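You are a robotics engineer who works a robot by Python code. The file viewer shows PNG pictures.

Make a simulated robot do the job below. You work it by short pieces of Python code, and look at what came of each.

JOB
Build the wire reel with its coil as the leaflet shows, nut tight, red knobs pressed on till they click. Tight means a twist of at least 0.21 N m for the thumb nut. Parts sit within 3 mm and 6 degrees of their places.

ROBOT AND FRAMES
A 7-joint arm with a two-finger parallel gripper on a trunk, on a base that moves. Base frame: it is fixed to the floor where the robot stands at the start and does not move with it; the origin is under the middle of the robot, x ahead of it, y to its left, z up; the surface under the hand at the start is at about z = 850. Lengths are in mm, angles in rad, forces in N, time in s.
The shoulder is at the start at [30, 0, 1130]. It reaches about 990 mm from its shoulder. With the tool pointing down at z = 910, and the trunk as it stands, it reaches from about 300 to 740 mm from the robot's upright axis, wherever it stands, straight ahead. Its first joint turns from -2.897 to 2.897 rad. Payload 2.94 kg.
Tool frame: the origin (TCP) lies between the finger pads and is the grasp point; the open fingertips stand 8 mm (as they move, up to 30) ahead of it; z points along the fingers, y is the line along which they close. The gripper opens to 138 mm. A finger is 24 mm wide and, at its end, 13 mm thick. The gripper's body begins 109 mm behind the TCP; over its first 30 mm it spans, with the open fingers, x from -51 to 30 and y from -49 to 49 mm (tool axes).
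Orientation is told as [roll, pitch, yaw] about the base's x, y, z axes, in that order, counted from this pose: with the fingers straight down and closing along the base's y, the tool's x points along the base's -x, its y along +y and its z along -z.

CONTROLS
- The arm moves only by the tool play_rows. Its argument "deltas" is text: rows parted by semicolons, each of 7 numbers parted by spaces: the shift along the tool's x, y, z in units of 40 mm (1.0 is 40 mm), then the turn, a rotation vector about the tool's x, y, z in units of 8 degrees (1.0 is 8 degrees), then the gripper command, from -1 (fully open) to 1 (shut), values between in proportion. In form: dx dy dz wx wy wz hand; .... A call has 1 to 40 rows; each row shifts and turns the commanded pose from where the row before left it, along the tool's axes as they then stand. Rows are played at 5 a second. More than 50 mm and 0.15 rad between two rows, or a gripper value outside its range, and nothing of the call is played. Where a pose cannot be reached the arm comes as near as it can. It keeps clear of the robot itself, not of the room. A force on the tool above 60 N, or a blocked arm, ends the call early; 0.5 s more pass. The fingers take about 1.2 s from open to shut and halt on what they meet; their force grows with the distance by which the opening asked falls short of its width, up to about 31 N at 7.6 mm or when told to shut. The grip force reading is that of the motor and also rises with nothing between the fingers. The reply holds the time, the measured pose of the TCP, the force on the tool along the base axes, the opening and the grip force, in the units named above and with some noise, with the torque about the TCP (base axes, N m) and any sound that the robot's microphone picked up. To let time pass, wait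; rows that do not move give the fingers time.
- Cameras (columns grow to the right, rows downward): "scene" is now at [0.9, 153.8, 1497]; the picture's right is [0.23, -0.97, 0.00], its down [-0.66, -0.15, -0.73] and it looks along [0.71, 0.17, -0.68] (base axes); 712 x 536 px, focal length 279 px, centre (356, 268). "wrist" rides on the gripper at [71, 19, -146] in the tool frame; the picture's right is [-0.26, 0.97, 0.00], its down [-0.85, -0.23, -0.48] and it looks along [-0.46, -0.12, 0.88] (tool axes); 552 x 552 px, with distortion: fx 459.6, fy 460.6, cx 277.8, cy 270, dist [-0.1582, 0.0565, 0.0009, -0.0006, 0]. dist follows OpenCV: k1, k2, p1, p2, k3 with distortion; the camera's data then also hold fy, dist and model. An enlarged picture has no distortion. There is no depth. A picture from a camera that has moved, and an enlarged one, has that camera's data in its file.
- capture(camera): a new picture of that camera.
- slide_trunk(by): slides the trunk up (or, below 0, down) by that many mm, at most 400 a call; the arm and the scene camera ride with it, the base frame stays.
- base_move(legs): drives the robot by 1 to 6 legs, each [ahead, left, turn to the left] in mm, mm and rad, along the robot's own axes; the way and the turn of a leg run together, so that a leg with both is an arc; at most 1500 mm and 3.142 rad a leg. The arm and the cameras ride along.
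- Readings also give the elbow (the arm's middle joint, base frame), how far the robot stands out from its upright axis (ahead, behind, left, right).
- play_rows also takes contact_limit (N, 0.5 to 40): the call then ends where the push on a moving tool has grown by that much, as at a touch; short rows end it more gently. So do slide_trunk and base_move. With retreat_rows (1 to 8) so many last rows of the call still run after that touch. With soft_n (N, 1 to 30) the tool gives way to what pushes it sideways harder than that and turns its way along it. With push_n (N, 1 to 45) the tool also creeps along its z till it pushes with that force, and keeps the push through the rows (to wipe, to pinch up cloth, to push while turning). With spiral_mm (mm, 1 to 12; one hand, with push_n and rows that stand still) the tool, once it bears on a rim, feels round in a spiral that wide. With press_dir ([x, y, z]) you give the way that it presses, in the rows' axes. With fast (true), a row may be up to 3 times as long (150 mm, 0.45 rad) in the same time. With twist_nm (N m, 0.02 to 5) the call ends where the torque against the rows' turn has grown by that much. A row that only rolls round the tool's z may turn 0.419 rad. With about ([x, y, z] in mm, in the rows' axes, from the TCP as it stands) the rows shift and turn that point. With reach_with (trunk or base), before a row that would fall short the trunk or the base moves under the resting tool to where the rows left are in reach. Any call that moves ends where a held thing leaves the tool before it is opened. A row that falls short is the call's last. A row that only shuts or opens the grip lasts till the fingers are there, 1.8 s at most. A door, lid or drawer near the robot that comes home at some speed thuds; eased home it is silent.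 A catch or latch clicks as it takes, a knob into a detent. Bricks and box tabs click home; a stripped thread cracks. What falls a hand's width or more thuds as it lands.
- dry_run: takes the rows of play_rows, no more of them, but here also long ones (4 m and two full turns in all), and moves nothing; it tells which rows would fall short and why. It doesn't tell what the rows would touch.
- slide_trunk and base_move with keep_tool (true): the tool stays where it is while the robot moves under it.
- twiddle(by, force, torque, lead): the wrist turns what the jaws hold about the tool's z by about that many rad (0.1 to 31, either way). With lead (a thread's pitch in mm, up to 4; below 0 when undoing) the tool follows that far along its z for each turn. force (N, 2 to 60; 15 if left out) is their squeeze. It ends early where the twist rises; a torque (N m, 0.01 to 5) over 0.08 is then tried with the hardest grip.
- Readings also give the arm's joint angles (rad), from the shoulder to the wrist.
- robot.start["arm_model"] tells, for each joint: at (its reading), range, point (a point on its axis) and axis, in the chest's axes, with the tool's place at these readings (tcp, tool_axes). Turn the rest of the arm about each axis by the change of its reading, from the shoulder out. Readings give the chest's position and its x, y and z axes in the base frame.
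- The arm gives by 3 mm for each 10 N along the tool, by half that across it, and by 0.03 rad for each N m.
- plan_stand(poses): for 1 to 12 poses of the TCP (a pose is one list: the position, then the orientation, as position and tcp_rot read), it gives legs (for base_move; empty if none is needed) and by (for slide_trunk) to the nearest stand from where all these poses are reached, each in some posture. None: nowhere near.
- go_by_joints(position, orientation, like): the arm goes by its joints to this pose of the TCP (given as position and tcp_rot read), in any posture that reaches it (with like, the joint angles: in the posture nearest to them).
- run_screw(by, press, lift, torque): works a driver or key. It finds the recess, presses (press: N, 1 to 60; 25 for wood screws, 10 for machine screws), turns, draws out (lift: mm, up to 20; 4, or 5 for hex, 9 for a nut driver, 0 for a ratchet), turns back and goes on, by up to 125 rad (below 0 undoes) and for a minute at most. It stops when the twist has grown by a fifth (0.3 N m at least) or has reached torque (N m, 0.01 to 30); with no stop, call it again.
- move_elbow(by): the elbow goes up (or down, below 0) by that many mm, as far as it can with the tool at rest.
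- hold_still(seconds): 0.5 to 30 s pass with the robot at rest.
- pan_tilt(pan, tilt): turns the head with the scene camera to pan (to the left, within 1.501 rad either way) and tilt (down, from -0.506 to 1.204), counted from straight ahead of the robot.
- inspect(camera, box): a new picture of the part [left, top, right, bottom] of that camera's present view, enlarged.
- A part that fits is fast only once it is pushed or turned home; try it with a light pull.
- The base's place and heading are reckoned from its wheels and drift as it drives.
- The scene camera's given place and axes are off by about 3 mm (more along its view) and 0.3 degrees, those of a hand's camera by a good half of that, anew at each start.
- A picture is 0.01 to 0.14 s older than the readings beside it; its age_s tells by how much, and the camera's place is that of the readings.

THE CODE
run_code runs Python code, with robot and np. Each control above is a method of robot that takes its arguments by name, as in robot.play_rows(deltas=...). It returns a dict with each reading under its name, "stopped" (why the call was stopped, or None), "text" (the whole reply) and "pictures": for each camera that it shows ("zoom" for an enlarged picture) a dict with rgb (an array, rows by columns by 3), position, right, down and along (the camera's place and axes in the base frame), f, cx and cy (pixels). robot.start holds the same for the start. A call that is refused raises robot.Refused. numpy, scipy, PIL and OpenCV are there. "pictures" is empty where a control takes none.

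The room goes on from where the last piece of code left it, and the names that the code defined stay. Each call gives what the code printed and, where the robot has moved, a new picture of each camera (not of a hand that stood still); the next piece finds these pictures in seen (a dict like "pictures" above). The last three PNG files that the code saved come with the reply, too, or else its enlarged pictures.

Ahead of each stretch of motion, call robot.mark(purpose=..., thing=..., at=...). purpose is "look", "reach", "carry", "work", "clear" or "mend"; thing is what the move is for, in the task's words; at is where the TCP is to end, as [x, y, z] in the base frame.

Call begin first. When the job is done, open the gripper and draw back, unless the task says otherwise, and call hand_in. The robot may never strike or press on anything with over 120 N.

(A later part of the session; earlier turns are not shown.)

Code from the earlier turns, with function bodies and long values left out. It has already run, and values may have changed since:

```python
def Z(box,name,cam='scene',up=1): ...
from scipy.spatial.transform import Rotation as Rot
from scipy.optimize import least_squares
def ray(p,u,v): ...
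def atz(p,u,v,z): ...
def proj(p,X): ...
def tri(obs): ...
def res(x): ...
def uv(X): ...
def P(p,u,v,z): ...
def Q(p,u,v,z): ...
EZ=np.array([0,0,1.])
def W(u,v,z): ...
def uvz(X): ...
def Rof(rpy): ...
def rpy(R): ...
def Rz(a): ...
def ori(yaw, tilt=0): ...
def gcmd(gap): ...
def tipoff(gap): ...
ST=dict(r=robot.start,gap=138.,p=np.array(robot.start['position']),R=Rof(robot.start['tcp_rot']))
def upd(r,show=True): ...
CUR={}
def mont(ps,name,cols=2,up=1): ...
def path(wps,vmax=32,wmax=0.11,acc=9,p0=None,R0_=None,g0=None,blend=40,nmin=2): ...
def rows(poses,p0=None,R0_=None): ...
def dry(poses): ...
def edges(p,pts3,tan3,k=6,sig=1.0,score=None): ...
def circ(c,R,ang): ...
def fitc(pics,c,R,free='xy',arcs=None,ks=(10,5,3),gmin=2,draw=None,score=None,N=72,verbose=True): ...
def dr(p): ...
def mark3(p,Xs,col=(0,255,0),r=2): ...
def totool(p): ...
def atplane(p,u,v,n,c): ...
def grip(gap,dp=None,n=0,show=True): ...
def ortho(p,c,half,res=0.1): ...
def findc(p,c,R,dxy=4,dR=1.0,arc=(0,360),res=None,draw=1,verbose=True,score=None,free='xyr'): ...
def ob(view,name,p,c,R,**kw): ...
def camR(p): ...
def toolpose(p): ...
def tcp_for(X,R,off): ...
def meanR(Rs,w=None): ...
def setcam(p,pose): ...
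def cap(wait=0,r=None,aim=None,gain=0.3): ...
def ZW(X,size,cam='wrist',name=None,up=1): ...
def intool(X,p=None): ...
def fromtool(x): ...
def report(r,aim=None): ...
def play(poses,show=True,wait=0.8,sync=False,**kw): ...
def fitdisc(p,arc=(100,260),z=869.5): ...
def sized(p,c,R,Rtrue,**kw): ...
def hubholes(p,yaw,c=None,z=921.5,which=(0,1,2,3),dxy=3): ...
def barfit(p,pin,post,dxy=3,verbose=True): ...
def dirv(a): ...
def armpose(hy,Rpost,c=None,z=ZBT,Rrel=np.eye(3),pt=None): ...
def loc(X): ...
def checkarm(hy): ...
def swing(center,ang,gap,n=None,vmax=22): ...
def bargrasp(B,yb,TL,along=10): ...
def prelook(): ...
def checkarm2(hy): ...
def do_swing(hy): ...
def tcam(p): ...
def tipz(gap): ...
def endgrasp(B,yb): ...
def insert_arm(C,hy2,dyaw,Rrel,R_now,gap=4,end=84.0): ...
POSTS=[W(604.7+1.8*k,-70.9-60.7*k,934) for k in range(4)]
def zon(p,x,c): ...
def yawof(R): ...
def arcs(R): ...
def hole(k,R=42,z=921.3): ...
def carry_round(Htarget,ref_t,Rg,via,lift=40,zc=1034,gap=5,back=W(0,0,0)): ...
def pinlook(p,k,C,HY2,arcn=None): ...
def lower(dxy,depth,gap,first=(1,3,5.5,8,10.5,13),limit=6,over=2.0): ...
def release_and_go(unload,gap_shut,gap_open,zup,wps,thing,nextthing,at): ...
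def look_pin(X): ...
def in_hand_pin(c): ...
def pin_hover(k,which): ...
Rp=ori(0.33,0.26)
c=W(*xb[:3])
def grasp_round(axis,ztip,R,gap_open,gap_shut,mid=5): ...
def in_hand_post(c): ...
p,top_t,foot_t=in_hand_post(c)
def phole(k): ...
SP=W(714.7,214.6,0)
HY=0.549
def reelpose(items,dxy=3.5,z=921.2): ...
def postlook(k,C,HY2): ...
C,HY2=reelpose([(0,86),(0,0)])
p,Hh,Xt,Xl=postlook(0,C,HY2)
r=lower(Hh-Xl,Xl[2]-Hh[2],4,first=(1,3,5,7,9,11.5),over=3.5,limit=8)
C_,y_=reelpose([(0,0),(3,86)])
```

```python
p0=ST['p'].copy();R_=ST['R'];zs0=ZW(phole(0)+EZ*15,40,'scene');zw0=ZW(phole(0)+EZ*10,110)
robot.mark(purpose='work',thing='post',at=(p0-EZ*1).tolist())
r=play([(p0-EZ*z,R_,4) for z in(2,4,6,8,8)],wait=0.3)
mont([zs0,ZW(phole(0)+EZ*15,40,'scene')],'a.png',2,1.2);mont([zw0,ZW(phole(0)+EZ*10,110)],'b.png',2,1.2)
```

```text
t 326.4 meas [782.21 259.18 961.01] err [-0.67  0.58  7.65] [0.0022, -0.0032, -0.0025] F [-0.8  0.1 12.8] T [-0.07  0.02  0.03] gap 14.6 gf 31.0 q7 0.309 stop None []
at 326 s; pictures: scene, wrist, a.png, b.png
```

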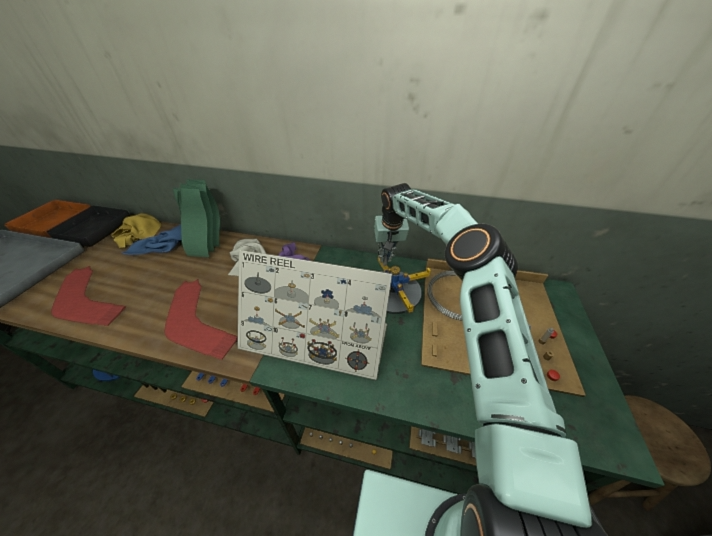

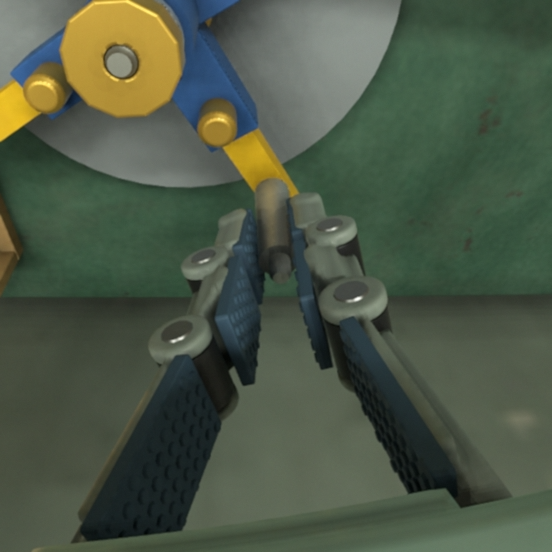

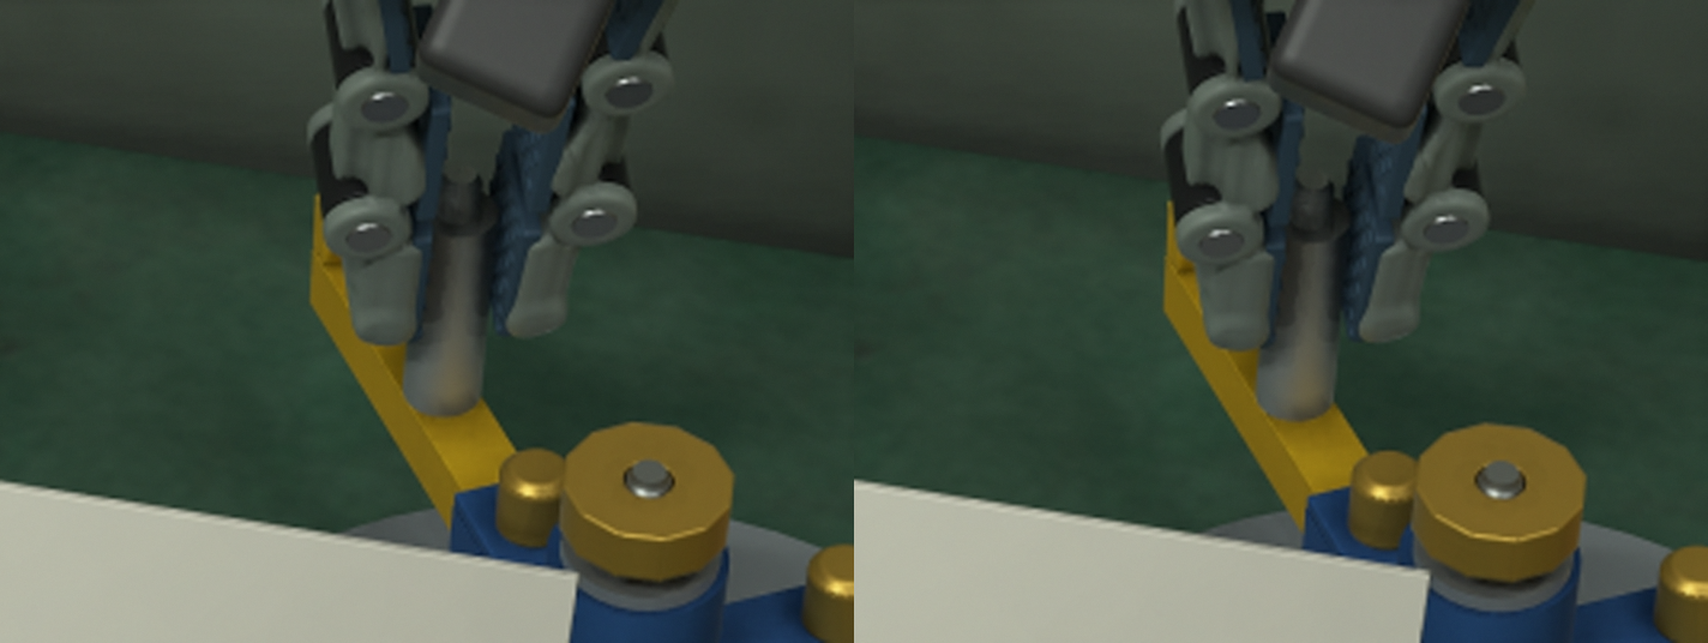

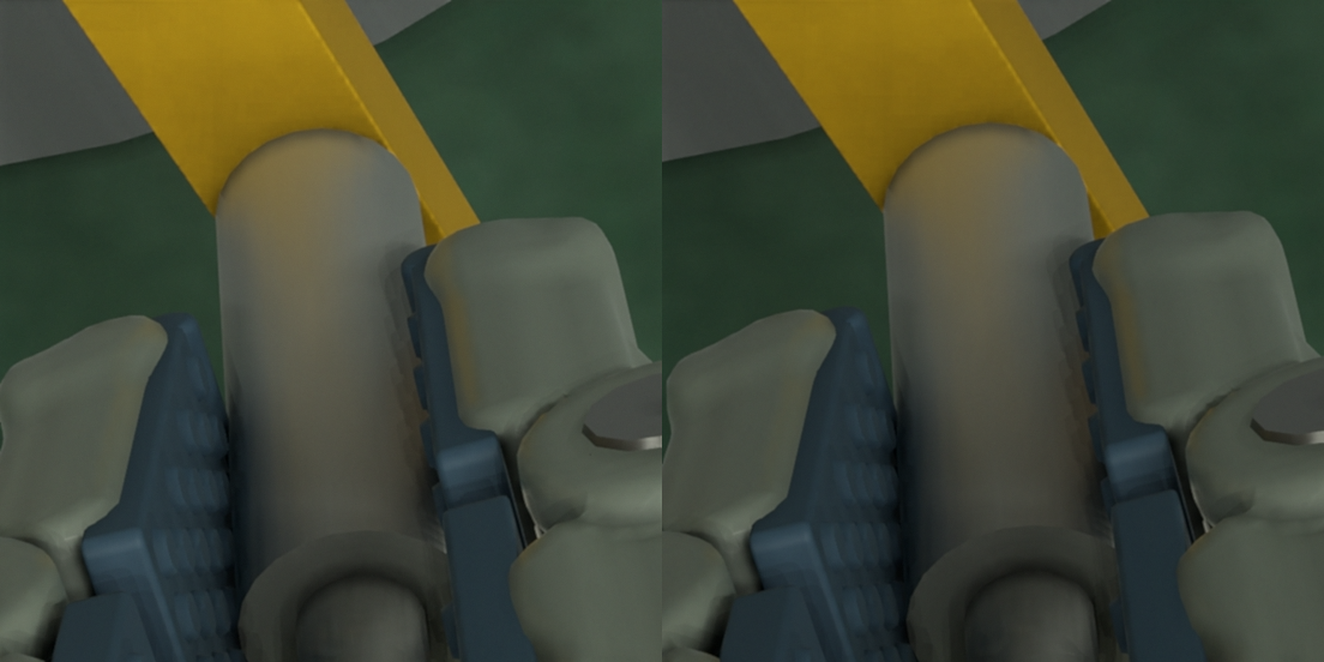

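```python
def look_post(X):
    p=ZW(X-EZ*32,130);near,far=arcs(ST['R'])
    xt=findc(p,(*uvz(X)[:2],933.0),2.8,dR=.1,dxy=4,verbose=False)
    xs=findc(p,(xt[0],xt[1],924.0),7.47,dR=.05,dxy=1.2,arc=(near[0]-40,near[1]+40),free='xy',verbose=False)
    xb=findc(p,(xt[0],xt[1],865),9.03,dR=.05,dxy=1.5,arc=near,free='xy',verbose=False)
    print('top',xt,'shoulder',xs,'holder foot',xb);return p,W(*xs[:3])
def fetch_post(i,k,Rp,unload,via_out,via_in,zup=1010,zc=1030):
    global top_t,foot_t
    X=POSTS[i]+W(0,0.5,0);hov=tcp_for(X-EZ*20,Rp,[0.4,-0.95,55])
    release_and_go(unload,4,25,zup,via_out+[(hov+W(5,25,30),Rp,28),(hov,Rp,28)],'post','post',X-EZ*10)
    p0_,c=look_post(X);assert np.linalg.norm((c-X)[:2])<4
    r=grasp_round(c,899,Rp,25,4,mid=11);p,top_t,foot_t=in_hand_post(c)
    assert 13.5<r['finger_gap']<15.6
    robot.mark(purpose='carry',thing='post',at=(phole(k)+EZ*48).tolist())
    carry_round(phole(k)+EZ*(12+5),foot_t,Rp,via_in,lift=32,zc=zc,gap=4)
    mont([dr(p0_),dr(p),ZW(phole(k)+EZ*25,150)],'a.png',3)
Rp=ori(0.0)
fetch_post(1,1,Rp,9,[(W(700,90,1020),ori(0.15,0.1),28)],[(W(620,-60,1005),Rp,None),(W(672,150,1040),None,None)],zc=1038)
```

```text
19 every row is in reach
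t 331.5 meas [ 606.22 -130.    967.97] err [-0.68  0.15 -1.03] [-0.0015, 0.001, 0.0023] F [-0.29  0.49  0.1 ] T [-0.   -0.01 -0.02] gap 27.8 gf 0.0 q7 0.265 stop None []
top [ 607.21 -130.38  933.      2.81] shoulder [ 607.19 -130.39  924.      7.52] holder foot [ 607.02 -130.38  865.      9.08]
t 334.0 meas [ 608.03 -129.67  923.43] err [ 0.39 -0.23  0.13] [-0.0023, 0.0039, 0.003] F [ 0.02 -0.09  0.37] T [ 0.01 -0.04  0.01] gap 15.0 gf 29.8 q7 0.293 stop None []
top [ 606.81 -130.6   933.      2.81] shoulder [ 606.67 -130.54  924.      7.42] foot [ 606.72 -130.52  879.      7.52]
21 every row is in reach
t 338.6 meas [671.85 287.68 979.06] err [ 0.99 -1.17  0.51] [-0.0015, -0.0039, 0.0031] F [-0.44  0.32 -0.5 ] T [ 0.    0.01 -0.02] gap 15.0 gf 30.0 q7 0.763 stop None []
at 339 s; pictures: scene, wrist, a.png
```

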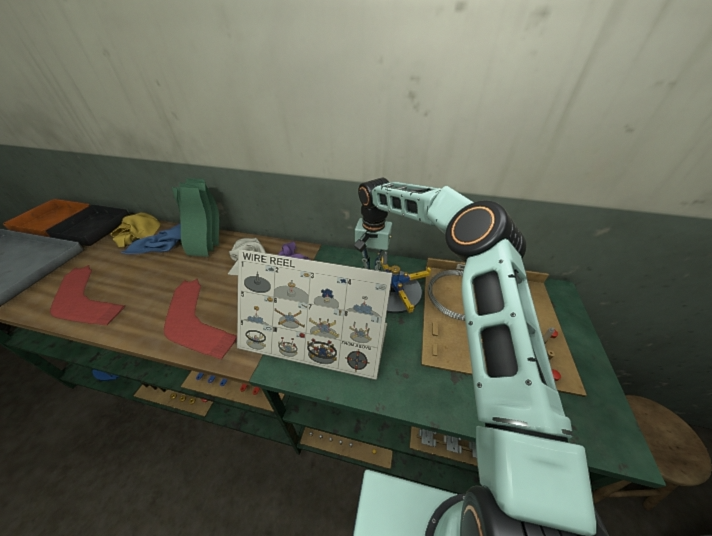

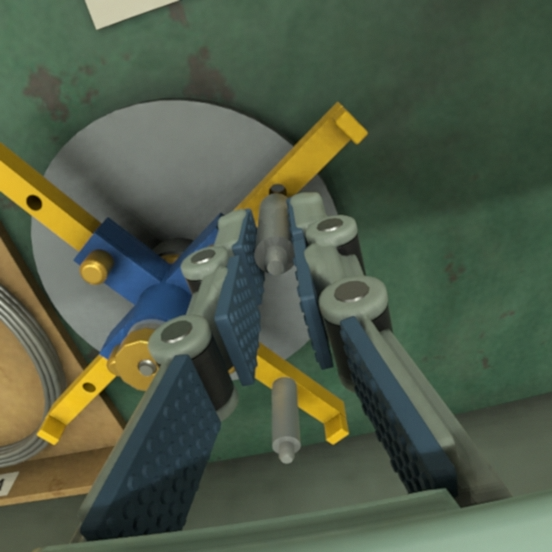

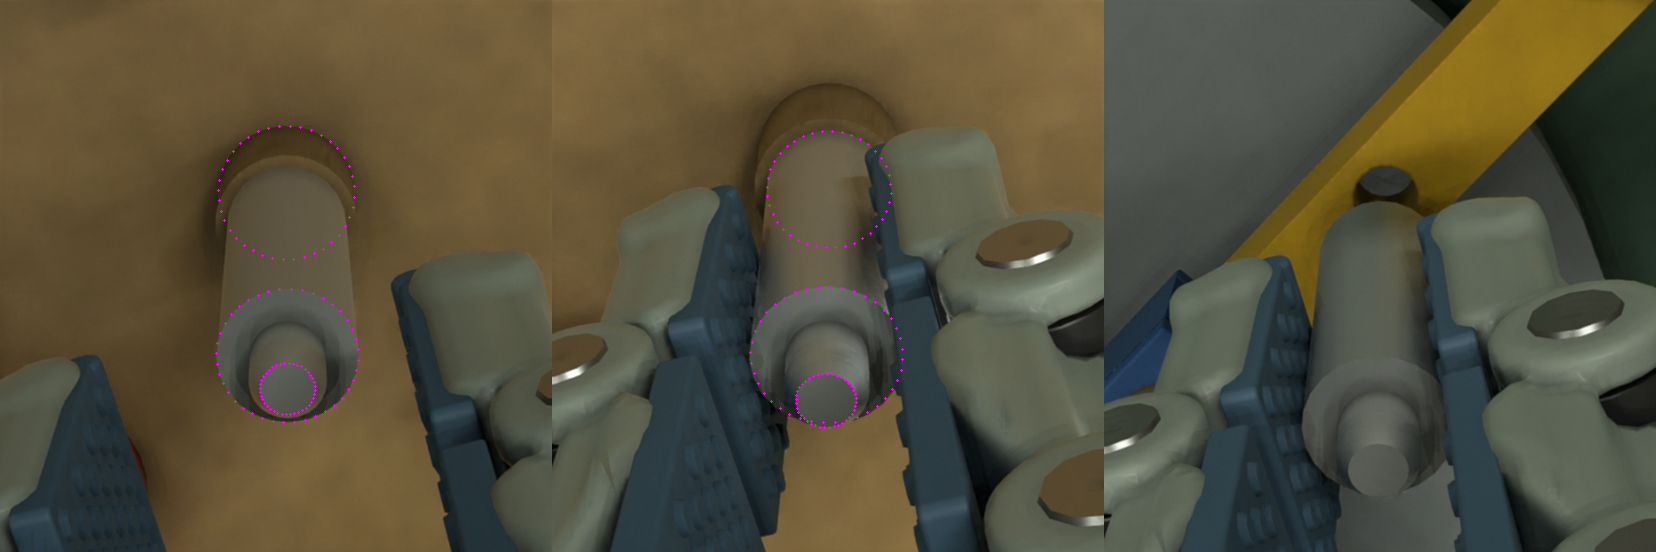

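```python
import inspect
print(ST['p'],uvz(ST['p']),ST['gap'])
```

```text
[580.25 443.85 978.7 ] [671.16 288.51 978.7 ] 4.0
at 339 s; pictures: none, as the robot has not moved
```

```python
cap(0.2)
try:
    C,HY2=reelpose([(2,86),(3,86)])
except Exception as e:
    print('err',e)
p,Hh,Xt,Xl=postlook(1,C,HY2)
print('hole-foot',uvz(Hh)-uvz(Xl),'top-foot',uvz(Xt)-uvz(Xl), 'model-foot', uvz(C+dirv(HY2+np.pi/2)*85.9)-uvz(Xl))
mont([dr(p),CUR['wrist']],'a.png',2)
```

```text
reel [713.39 215.55 920.5 ] yaw 0.5527 res [-0.   -0.01  0.    0.02 -0.07]
hole [668.48 288.54 916.5    4.32] model [668.29 288.66 916.5 ] 
top [670.17 287.42 988.35   2.81] foot [670.01 287.51 934.35   7.42] moved [ 0.21  0.01 -0.  ]
hole-foot [ -1.54   1.03 -17.85] top-foot [ 0.16 -0.09 54.  ] model-foot [ -1.72   1.15 -13.85]
at 339 s; pictures: a.png
```

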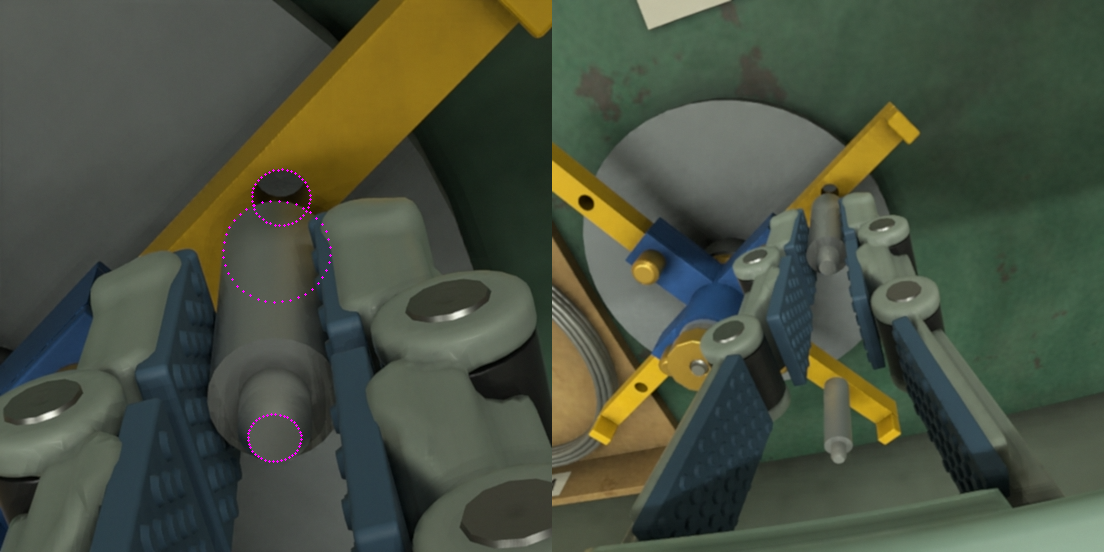

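```python
robot.mark(purpose='carry',thing='post',at=(ST['p']+(Hh-Xl)*[1,1,0]-EZ*18).tolist())
d=(Hh-Xl)*0.95
r=lower(d,17.5,4,first=(1,3,5,7,9,11.5),limit=9,over=6)
print(uvz(ST['p']), 'foot est',uvz(fromtool(foot_t)))
mont([ZW(phole(1)+EZ*20,170),CUR['wrist']],'a.png',2)
```

```text
t 340.8 meas [670.43 289.35 958.24] err [ 0.73 -0.13  3.04] [-0.0013, -0.0043, 0.0026] F [-0.8  -1.14  7.3 ] T [-0.05  0.03 -0.03] gap 15.0 gf 29.7 q7 0.771 stop None []
[669.7  289.48 955.2 ] foot est [669.69 288.29 913.89]
at 341 s; pictures: scene, wrist, a.png
```

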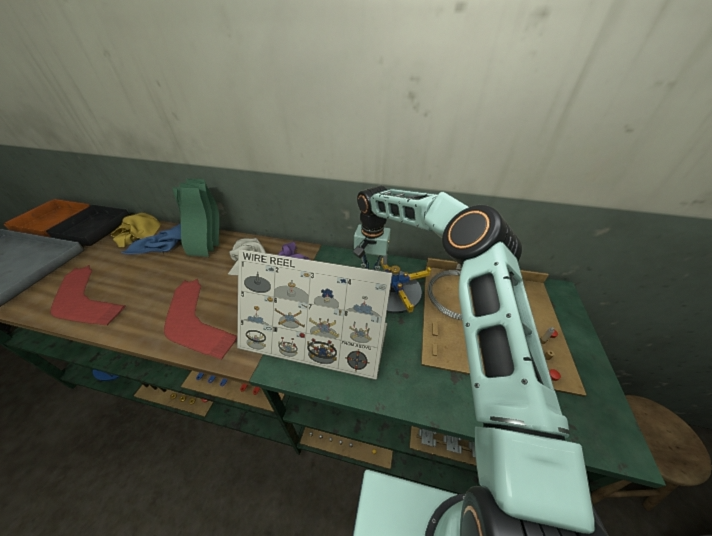

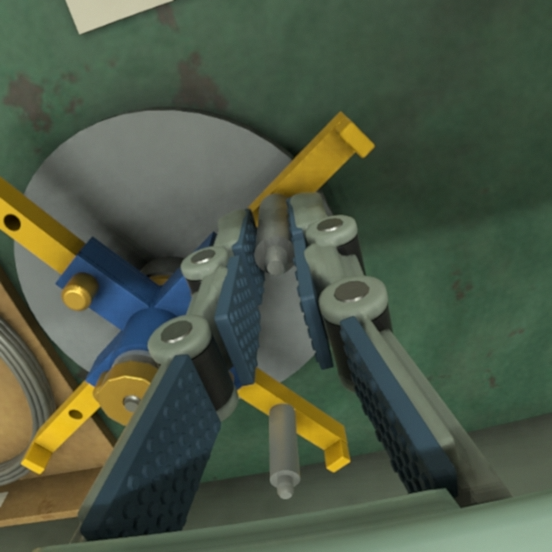

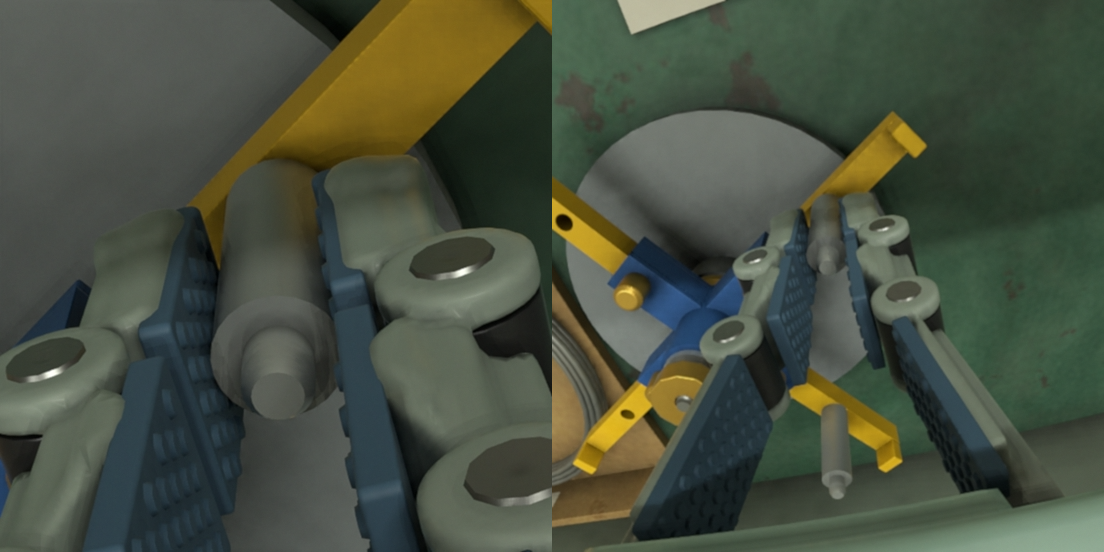

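```python
near,far=arcs(ST['R']);p=ZW(phole(1)+EZ*25,170)
xt=findc(p,uvz(fromtool(top_t)+EZ*3),2.8,dR=.1,dxy=2.5,verbose=False)
xl=findc(p,uvz(fromtool(foot_t)+EZ*3),7.47,dR=.05,dxy=2,arc=(near[0]-10,near[1]+10),free='xy',verbose=False)
print(xt,xl,uvz(fromtool(foot_t)),uvz(fromtool(top_t)))
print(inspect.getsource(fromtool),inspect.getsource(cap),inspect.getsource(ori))
print(intool(W(*xt[:3]))-top_t,intool(W(*xl[:3]))-foot_t)
mont([dr(p),ZW(phole(0)+EZ*25,130)],'a.png',2)
```

```text
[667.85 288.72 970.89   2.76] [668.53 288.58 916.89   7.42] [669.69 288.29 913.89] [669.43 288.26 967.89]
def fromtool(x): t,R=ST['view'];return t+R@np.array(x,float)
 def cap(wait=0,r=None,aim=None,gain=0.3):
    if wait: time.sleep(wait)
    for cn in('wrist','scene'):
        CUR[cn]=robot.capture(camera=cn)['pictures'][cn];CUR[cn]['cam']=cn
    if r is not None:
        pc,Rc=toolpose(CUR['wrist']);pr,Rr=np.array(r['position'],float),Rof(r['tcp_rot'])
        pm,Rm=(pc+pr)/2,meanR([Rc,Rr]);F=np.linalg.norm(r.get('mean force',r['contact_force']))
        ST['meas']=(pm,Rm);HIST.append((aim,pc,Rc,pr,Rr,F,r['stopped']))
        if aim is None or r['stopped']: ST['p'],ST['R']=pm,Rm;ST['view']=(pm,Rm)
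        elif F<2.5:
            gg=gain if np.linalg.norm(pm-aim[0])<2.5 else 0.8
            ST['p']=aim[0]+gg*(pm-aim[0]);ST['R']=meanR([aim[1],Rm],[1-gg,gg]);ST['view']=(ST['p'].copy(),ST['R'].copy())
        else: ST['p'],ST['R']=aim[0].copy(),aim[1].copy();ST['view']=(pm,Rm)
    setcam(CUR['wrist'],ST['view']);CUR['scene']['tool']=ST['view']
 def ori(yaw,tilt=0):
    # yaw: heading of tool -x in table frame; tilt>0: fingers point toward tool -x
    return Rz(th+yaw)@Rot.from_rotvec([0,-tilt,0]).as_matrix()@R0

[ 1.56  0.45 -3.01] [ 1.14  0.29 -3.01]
at 341 s; pictures: a.png
```

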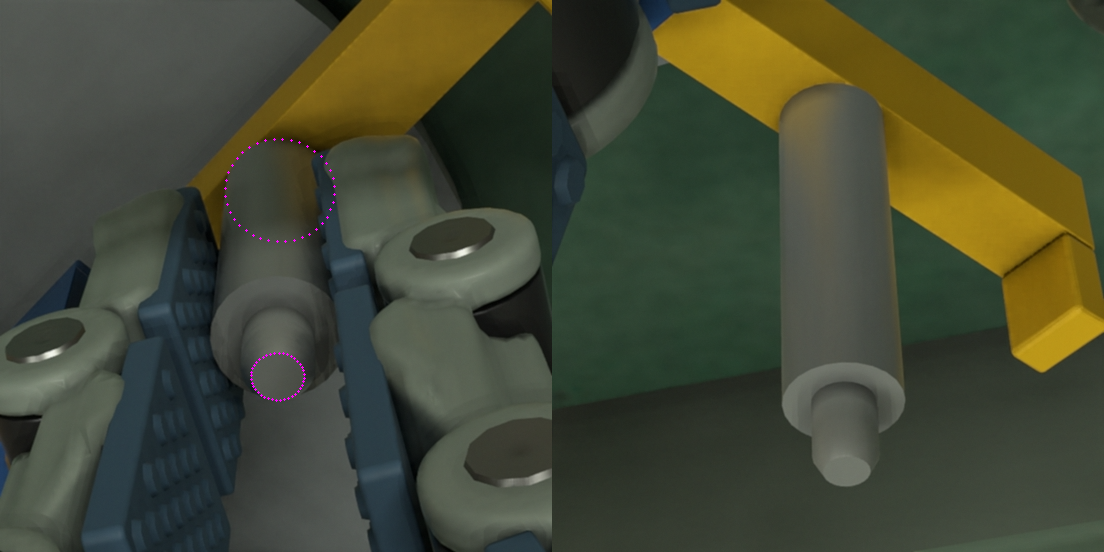

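```python
Rp=ori(0.16,0.10)
SP=C*[1,1,0]+EZ*SP[2];HY=HY2
print(uvz(SP),uvz(phole(3)))
fetch_post(2,3,Rp,5.5,[(W(655,130,1022),ori(0.08,0.04),26)],[(W(660,-70,1022),Rp,None)],zup=1010,zc=1020)
```

```text
[713.39 215.55   0.  ] [758.49 142.44 917.2 ]
21 every row is in reach
t 346.5 meas [ 602.25 -191.95  968.04] err [-0.87 -0.28 -0.73] [0.0017, 0.0015, -0.0048] F [-0.49 -0.29  0.4 ] T [-0.04 -0.02 -0.03] gap 28.3 gf 0.0 q7 0.017 stop None []
top [ 609.55 -190.36  933.      2.83] shoulder [ 609.47 -190.37  924.      7.52] holder foot [ 609.23 -190.47  865.      8.98]
t 348.8 meas [ 607.31 -188.86  924.71] err [-1.14  0.71  0.28] [0.0027, -0.0039, -0.0055] F [-0.43 -0.36  0.73] T [-0.    0.02  0.  ] gap 14.8 gf 30.0 q7 0.045 stop None []
top [ 608.67 -189.58  933.      2.78] shoulder [ 608.69 -189.71  924.      7.52] foot [ 608.5  -190.72  879.      7.42]
18 every row is in reach
t 352.9 meas [756.5  143.36 979.09] err [-1.64 -0.48 -0.62] [0.0011, -0.0027, 0.0015] F [ 0.1  0.8 -0.9] T [ 0.   -0.03  0.04] gap 14.8 gf 30.2 q7 0.339 stop None []
at 353 s; pictures: scene, wrist, a.png
```

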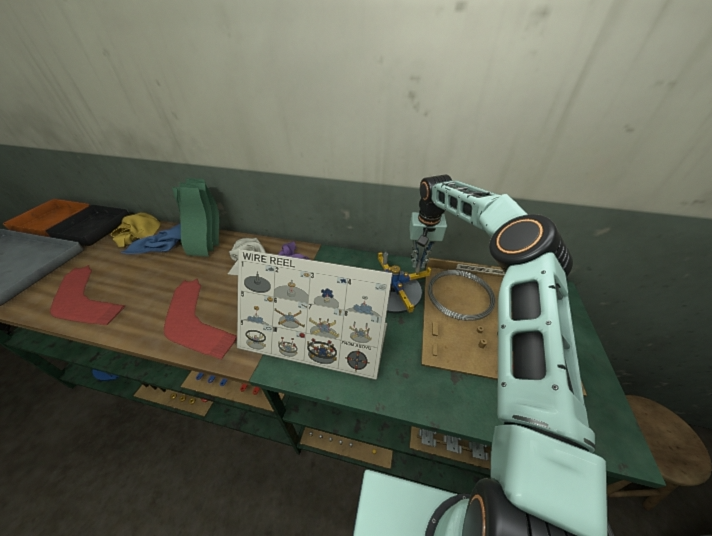

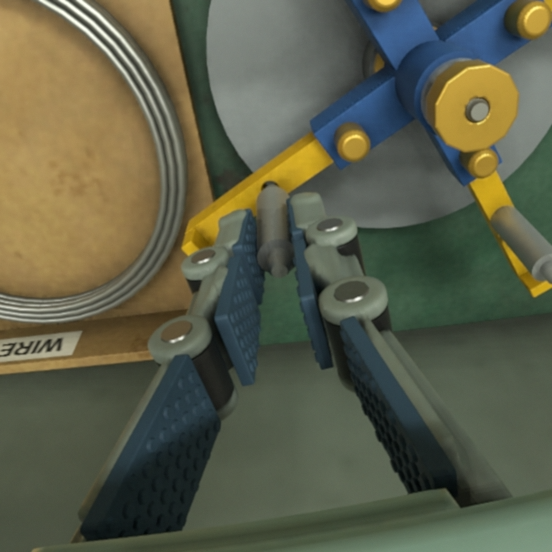

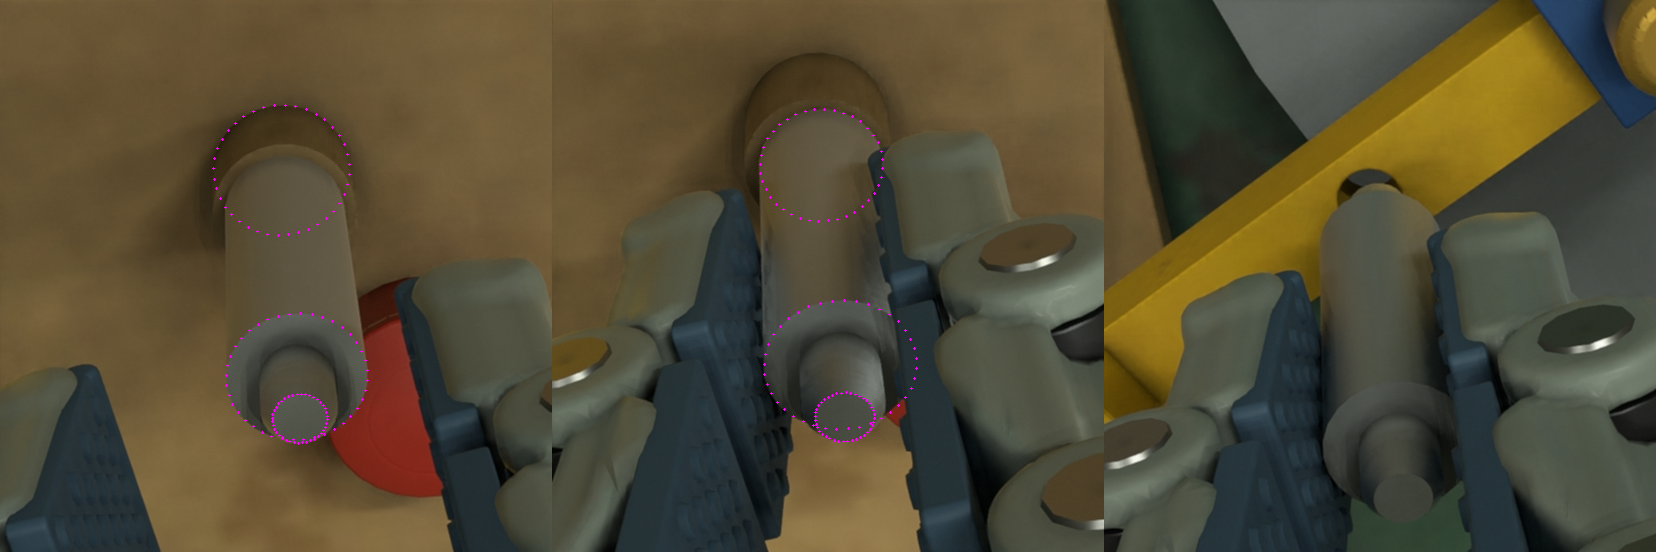

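```python
p=ZW(SP+EZ*971,92);xs=findc(p,(*uvz(SP)[:2],971.1),2.96,dR=.12,dxy=3.5,verbose=False);print('stud',xs)
pins=[]
for k in (3,0,1):
    X=SP+dirv(HY+k*np.pi/2)*42+EZ*935;q=ZW(X,92)
    try:
        x=findc(q,uvz(X),5.0,dR=1.2,dxy=3.5,verbose=False);print(k,x,uvz(X));pins.append(dr(q))
    except Exception as e: print(k,e)
C=SP+EZ*921.2+(W(*xs[:3])-SP)*[1,1,0]
p,Hh,Xt,Xl=postlook(3,C,HY)
print('hole-foot',uvz(Hh)-uvz(Xl),'top-foot',uvz(Xt)-uvz(Xl))
mont([dr(p)]+pins[:2],'a.png',3)
```

```text
stud [714.57 214.82 971.1    2.96]
3 [736.4  178.63 935.     5.19] [735.44 179.8  935.  ]
0 [749.6  236.5  935.     5.09] [749.14 237.6  935.  ]
1 [691.52 250.72 935.     5.06] [691.34 251.3  935.  ]
hole [758.81 140.98 917.2    4.12] model [759.67 141.71 917.2 ] 
top [758.21 143.42 988.01   2.79] foot [758.06 142.32 934.01   7.52] moved [-0.02  0.01  0.  ]
hole-foot [  0.75  -1.34 -16.81] top-foot [ 0.15  1.1  54.  ]
at 353 s; pictures: a.png
```

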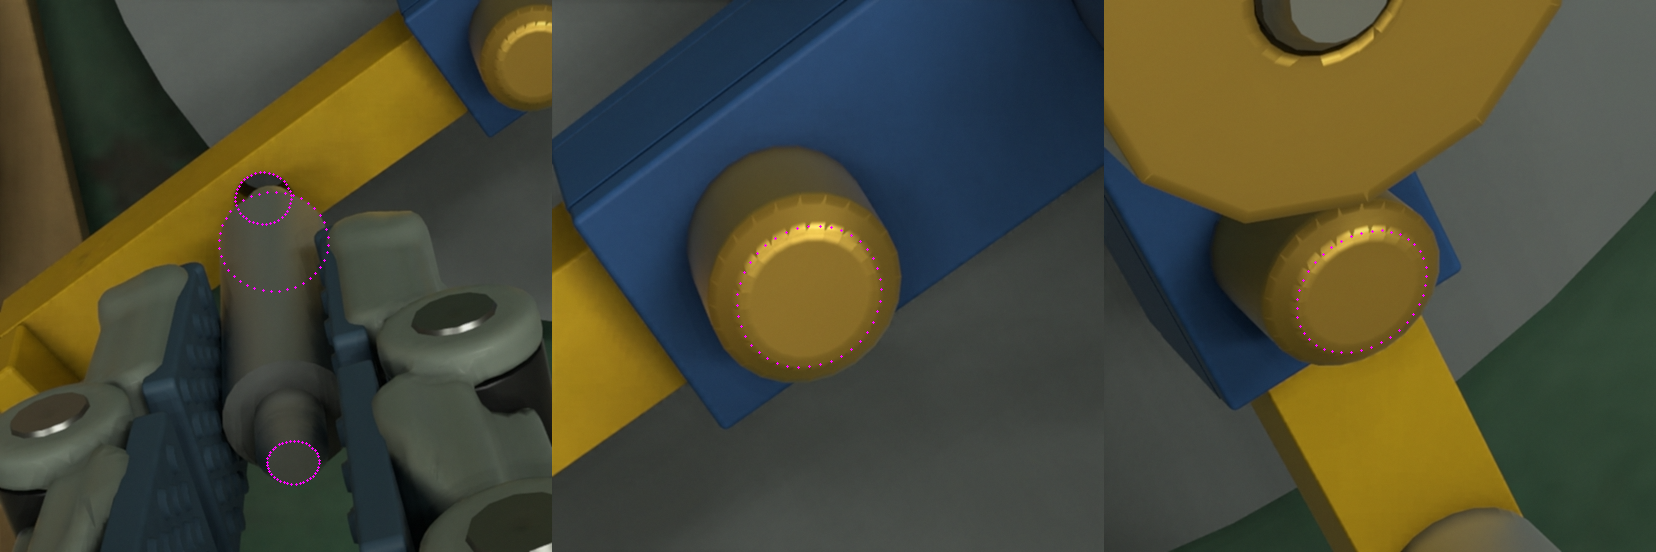

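```python
def lower2(Hh,Xt,Xl,depth,gap,first=(1,3,5,7,9,11.5),limit=9,over=6,kt=0.8):
    ax=(Xt-Xl)/np.linalg.norm(Xt-Xl);w=np.cross(ax,EZ)*kt;Rc=Rot.from_rotvec(w).as_matrix()
    R=Rc@ST['R'];g=Xl+Rc@(ST['p']-Xl)+(Hh-Xl)*[1,1,0]
    zs=list(first)+list(np.arange(first[-1]+4.5,depth-3,4.5))+[depth-2,depth,depth+over]
    robot.mark(purpose='carry',thing='post',at=(g-EZ*depth).tolist())
    return play([(g-EZ*z,R,gap) for z in zs],contact_limit=limit)
print(ST['p']-ST['view'][0])
z0=ST['meas'][0][2]
r=lower2(Hh,Xt,Xl,17.0,4)
print('went',z0-ST['meas'][0][2], 'foot est',uvz(fromtool(foot_t)))
mont([ZW(phole(3)+EZ*20,170)],'a.png',1)
```

```text
[0. 0. 0.]
t 355.1 meas [757.47 141.73 960.89] err [-0.83  0.11  4.35] [0.0007, 0.0014, 0.0] F [ 0.22 -0.36  6.7 ] T [ 0.    0.05 -0.04] gap 14.8 gf 29.7 q7 0.328 stop None []
went 18.197752046206233 foot est [757.88 141.12 915.37]
at 355 s; pictures: scene, wrist, a.png
```

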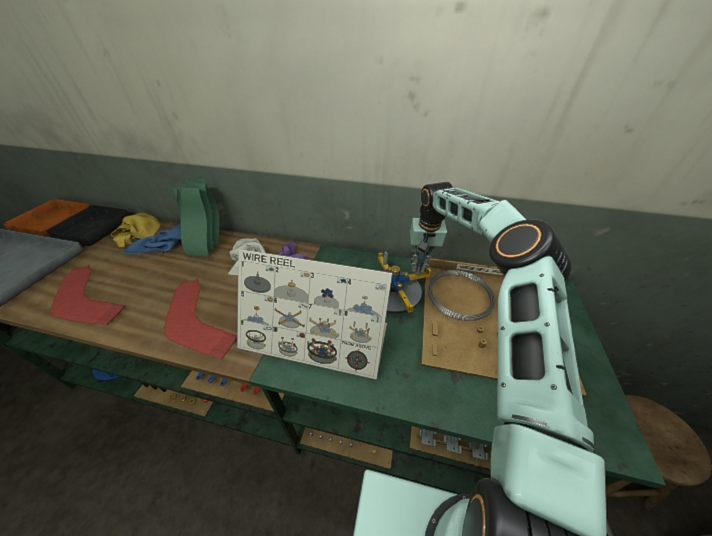

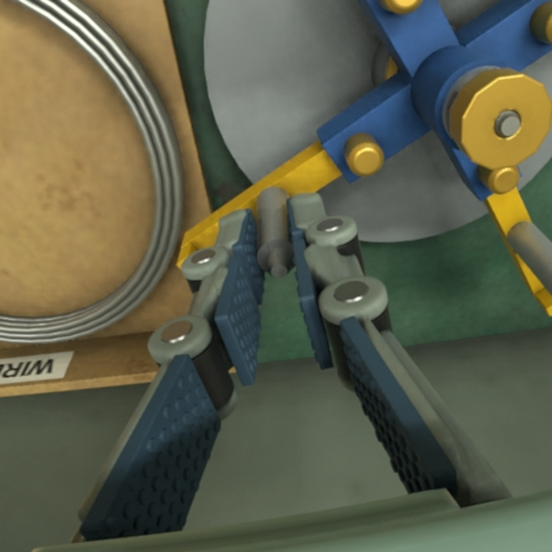

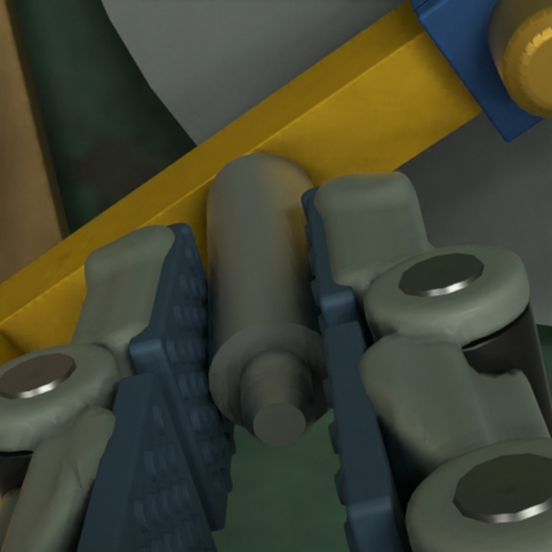

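```python
PIC_coilA=CUR['wrist']
Rp=ori(0.40)
SP=W(714.0,215.0,0);HY=0.549
fetch_post(3,2,Rp,5.5,[(W(690,0,1015),ori(0.25,0.05),26)],[(W(625,-100,1015),Rp,None)],zup=1005,zc=1015)
```

```text
18 every row is in reach
t 360.1 meas [ 608.37 -252.49  969.37] err [-1.73 -1.02  0.37] [0.0008, 0.0022, 0.0023] F [-0.1   0.02  0.2 ] T [-0.   -0.01  0.  ] gap 27.8 gf 0.1 q7 -0.382 stop None []
top [ 611.11 -251.12  933.      2.79] shoulder [ 611.14 -251.13  924.      7.52] holder foot [ 611.13 -251.26  865.      9.08]
t 362.5 meas [ 610.88 -248.91  923.88] err [-0.3   1.17  0.58] [0.0025, 0.0026, 0.0026] F [-0.16  0.51  0.15] T [0.02 0.01 0.  ] gap 14.7 gf 29.0 q7 -0.365 stop None []
top [ 610.26 -250.85  933.      2.81] shoulder [ 610.15 -250.92  924.      7.42] foot [ 610.43 -251.27  879.      7.52]
20 every row is in reach
t 366.9 meas [641.92 172.45 977.29] err [ 0.57  0.7  -1.38] [0.002, -0.003, 0.0012] F [-0.7   0.49 -2.1 ] T [ 0.01 -0.01  0.03] gap 14.7 gf 29.7 q7 0.363 stop None []
at 367 s; pictures: scene, wrist, a.png
```

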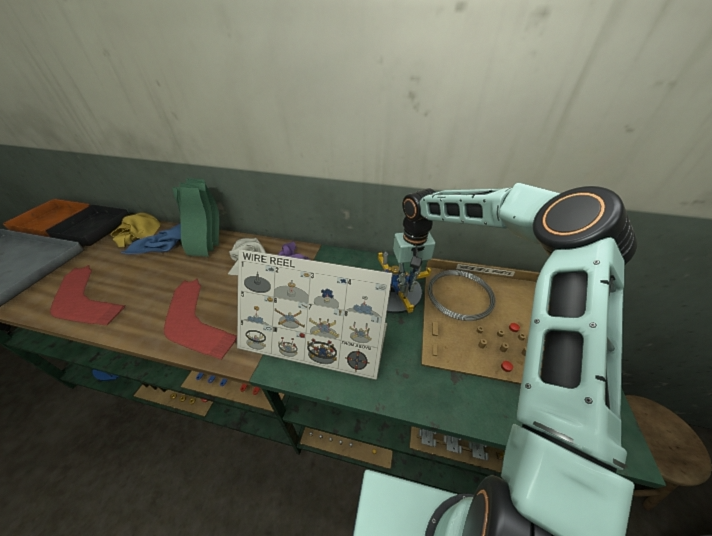

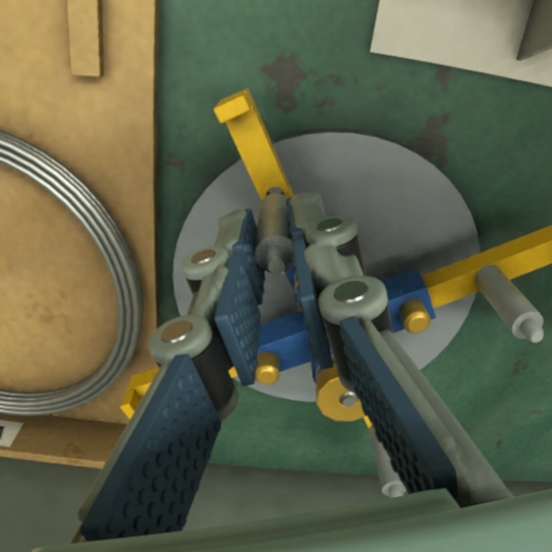

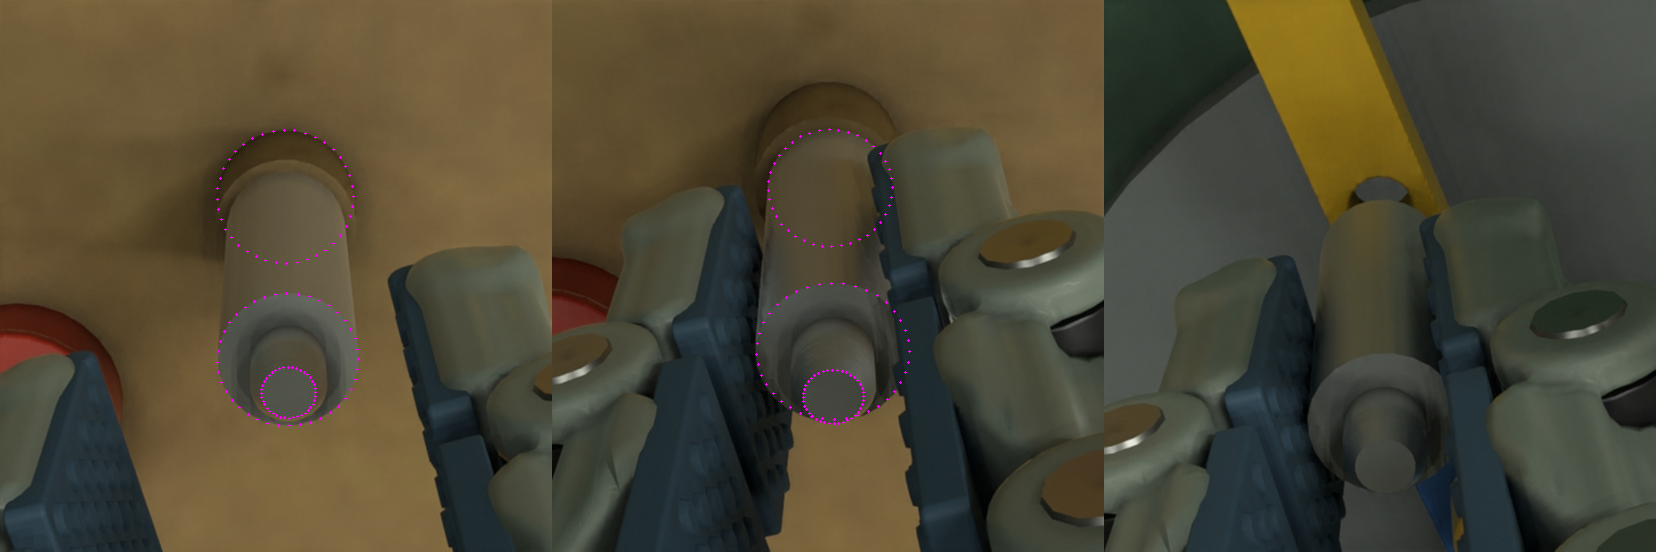

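```python
C=SP+EZ*921.2
p,Hh,Xt,Xl=postlook(2,C,HY)
print('hole-foot',uvz(Hh)-uvz(Xl),'top-foot',uvz(Xt)-uvz(Xl))
q=ZW(phole(1)+EZ*27,130);x=findc(q,uvz(phole(1)+EZ*54),2.8,dR=.1,dxy=3,verbose=False);print(x,uvz(phole(1)))
mont([dr(p),dr(q)],'a.png',2)
```

```text
hole [640.03 169.93 917.2    4.12] model [640.72 170.17 917.2 ] 
top [640.63 170.82 987.78   2.81] foot [640.75 170.34 933.79   7.42] moved [ 0.19  0.01 -0.  ]
hole-foot [ -0.73  -0.41 -16.59] top-foot [-0.12  0.48 54.  ]
[668.39 289.48 971.2    2.78] [669.17 288.28 917.2 ]
at 367 s; pictures: a.png
```

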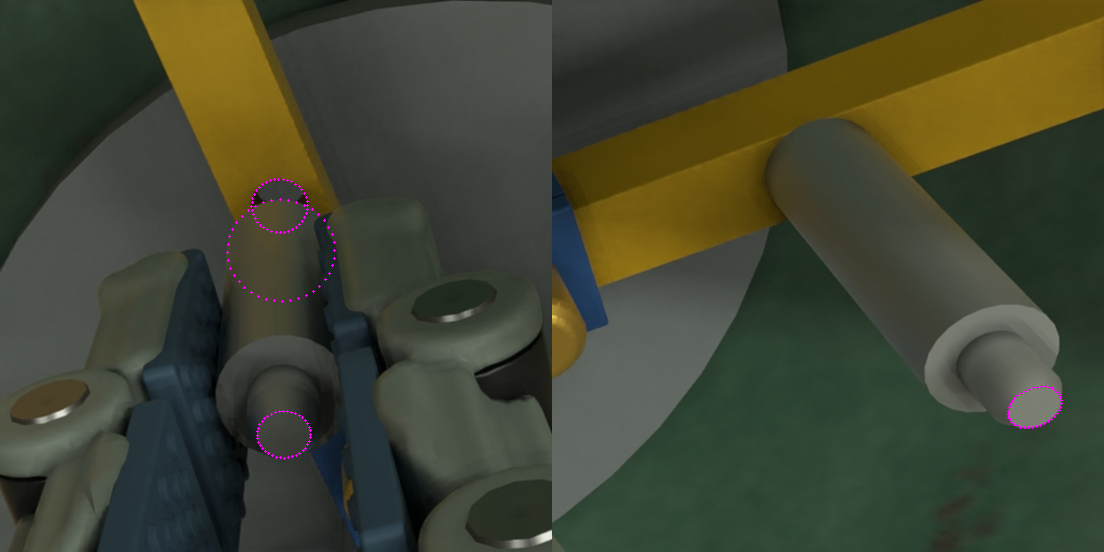

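```python
PIC_coilB=CUR['wrist']
z0=ST['meas'][0][2]
r=lower2(Hh,Xt,Xl,16.8,4)
print('went',z0-ST['meas'][0][2], 'foot est',uvz(fromtool(foot_t)))
mont([ZW(phole(2)+EZ*20,170),ZW(W(743,-21,875),130,cam='scene')],'a.png',2)
```

```text
t 369.1 meas [641.88 171.72 959.57] err [1.01 0.49 4.1 ] [-0.0019, -0.0071, 0.0008] F [-0.92  0.03  8.2 ] T [ 0.05 -0.03  0.03] gap 14.7 gf 29.2 q7 0.38 stop None []
went 17.724870823812807 foot est [641.54 170.4  915.09]
at 369 s; pictures: scene, wrist, a.png
```

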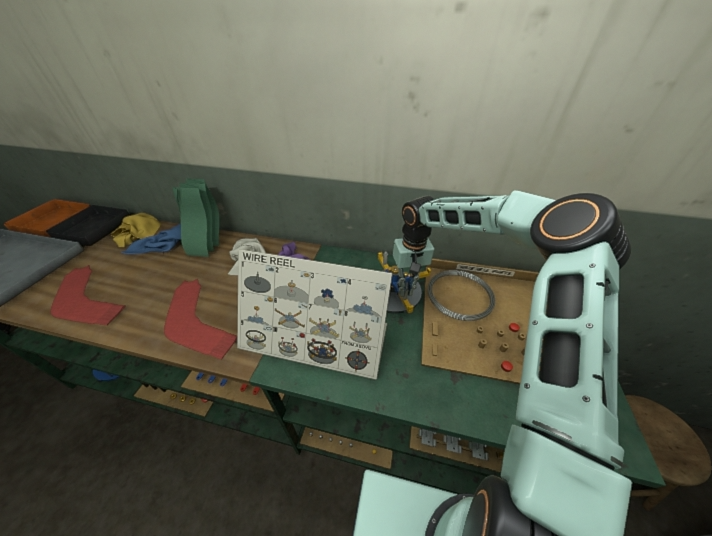

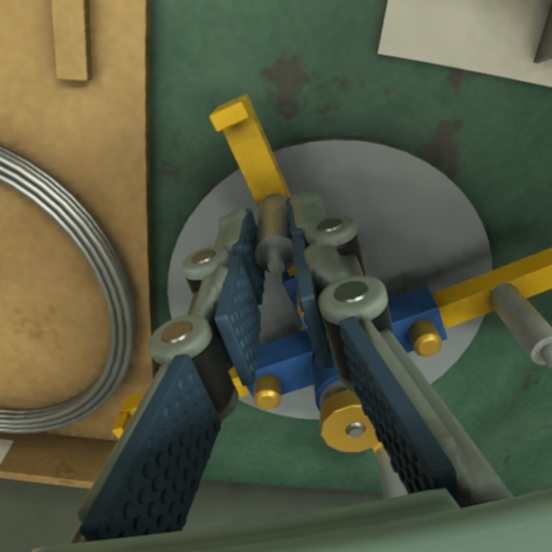

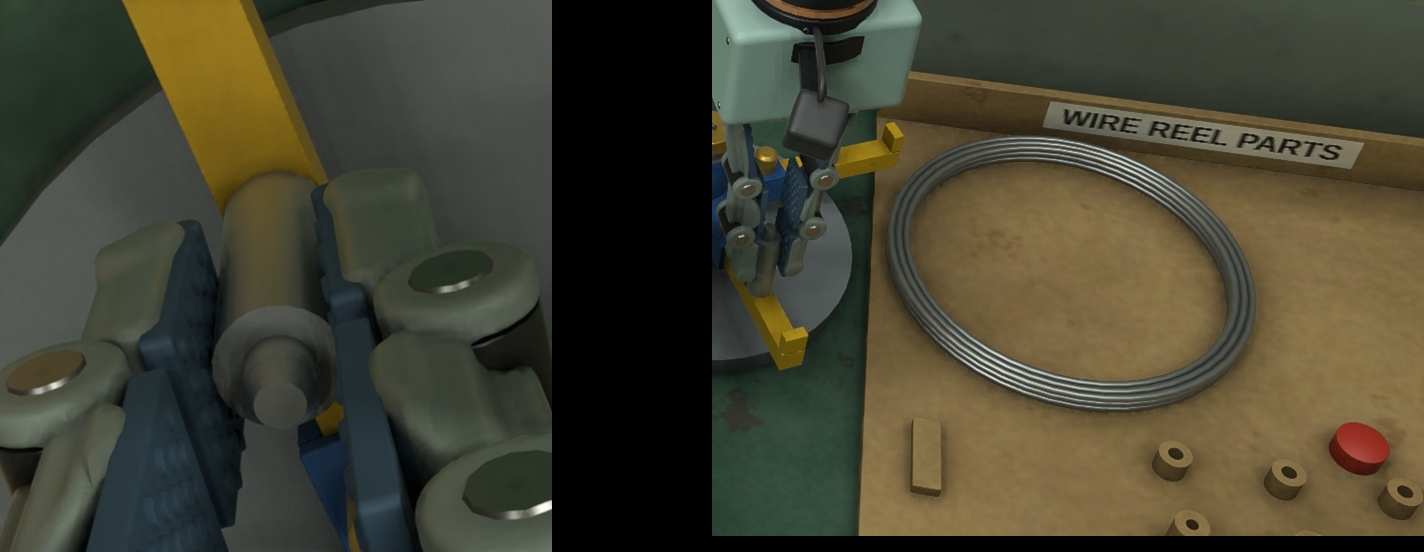

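```python
from PIL import Image
a=robot.inspect(camera='scene',box=[238,322,312,372])['pictures']['zoom']['rgb']
b=robot.inspect(camera='scene',box=[304,328,384,380])['pictures']['zoom']['rgb']
Image.fromarray(a).resize((a.shape[1]*3//2,a.shape[0]*3//2),Image.LANCZOS).save('a.png')
Image.fromarray(b).resize((b.shape[1]*3//2,b.shape[0]*3//2),Image.LANCZOS).save('b.png')
c1=robot.inspect(camera='wrist',box=[0,130,150,280])['pictures']['zoom'];c2=robot.inspect(camera='wrist',box=[0,290,150,440])['pictures']['zoom']
mont([c1,c2],'c.png',2)
```

```text
at 369 s; pictures: a.png, b.png, c.png
```

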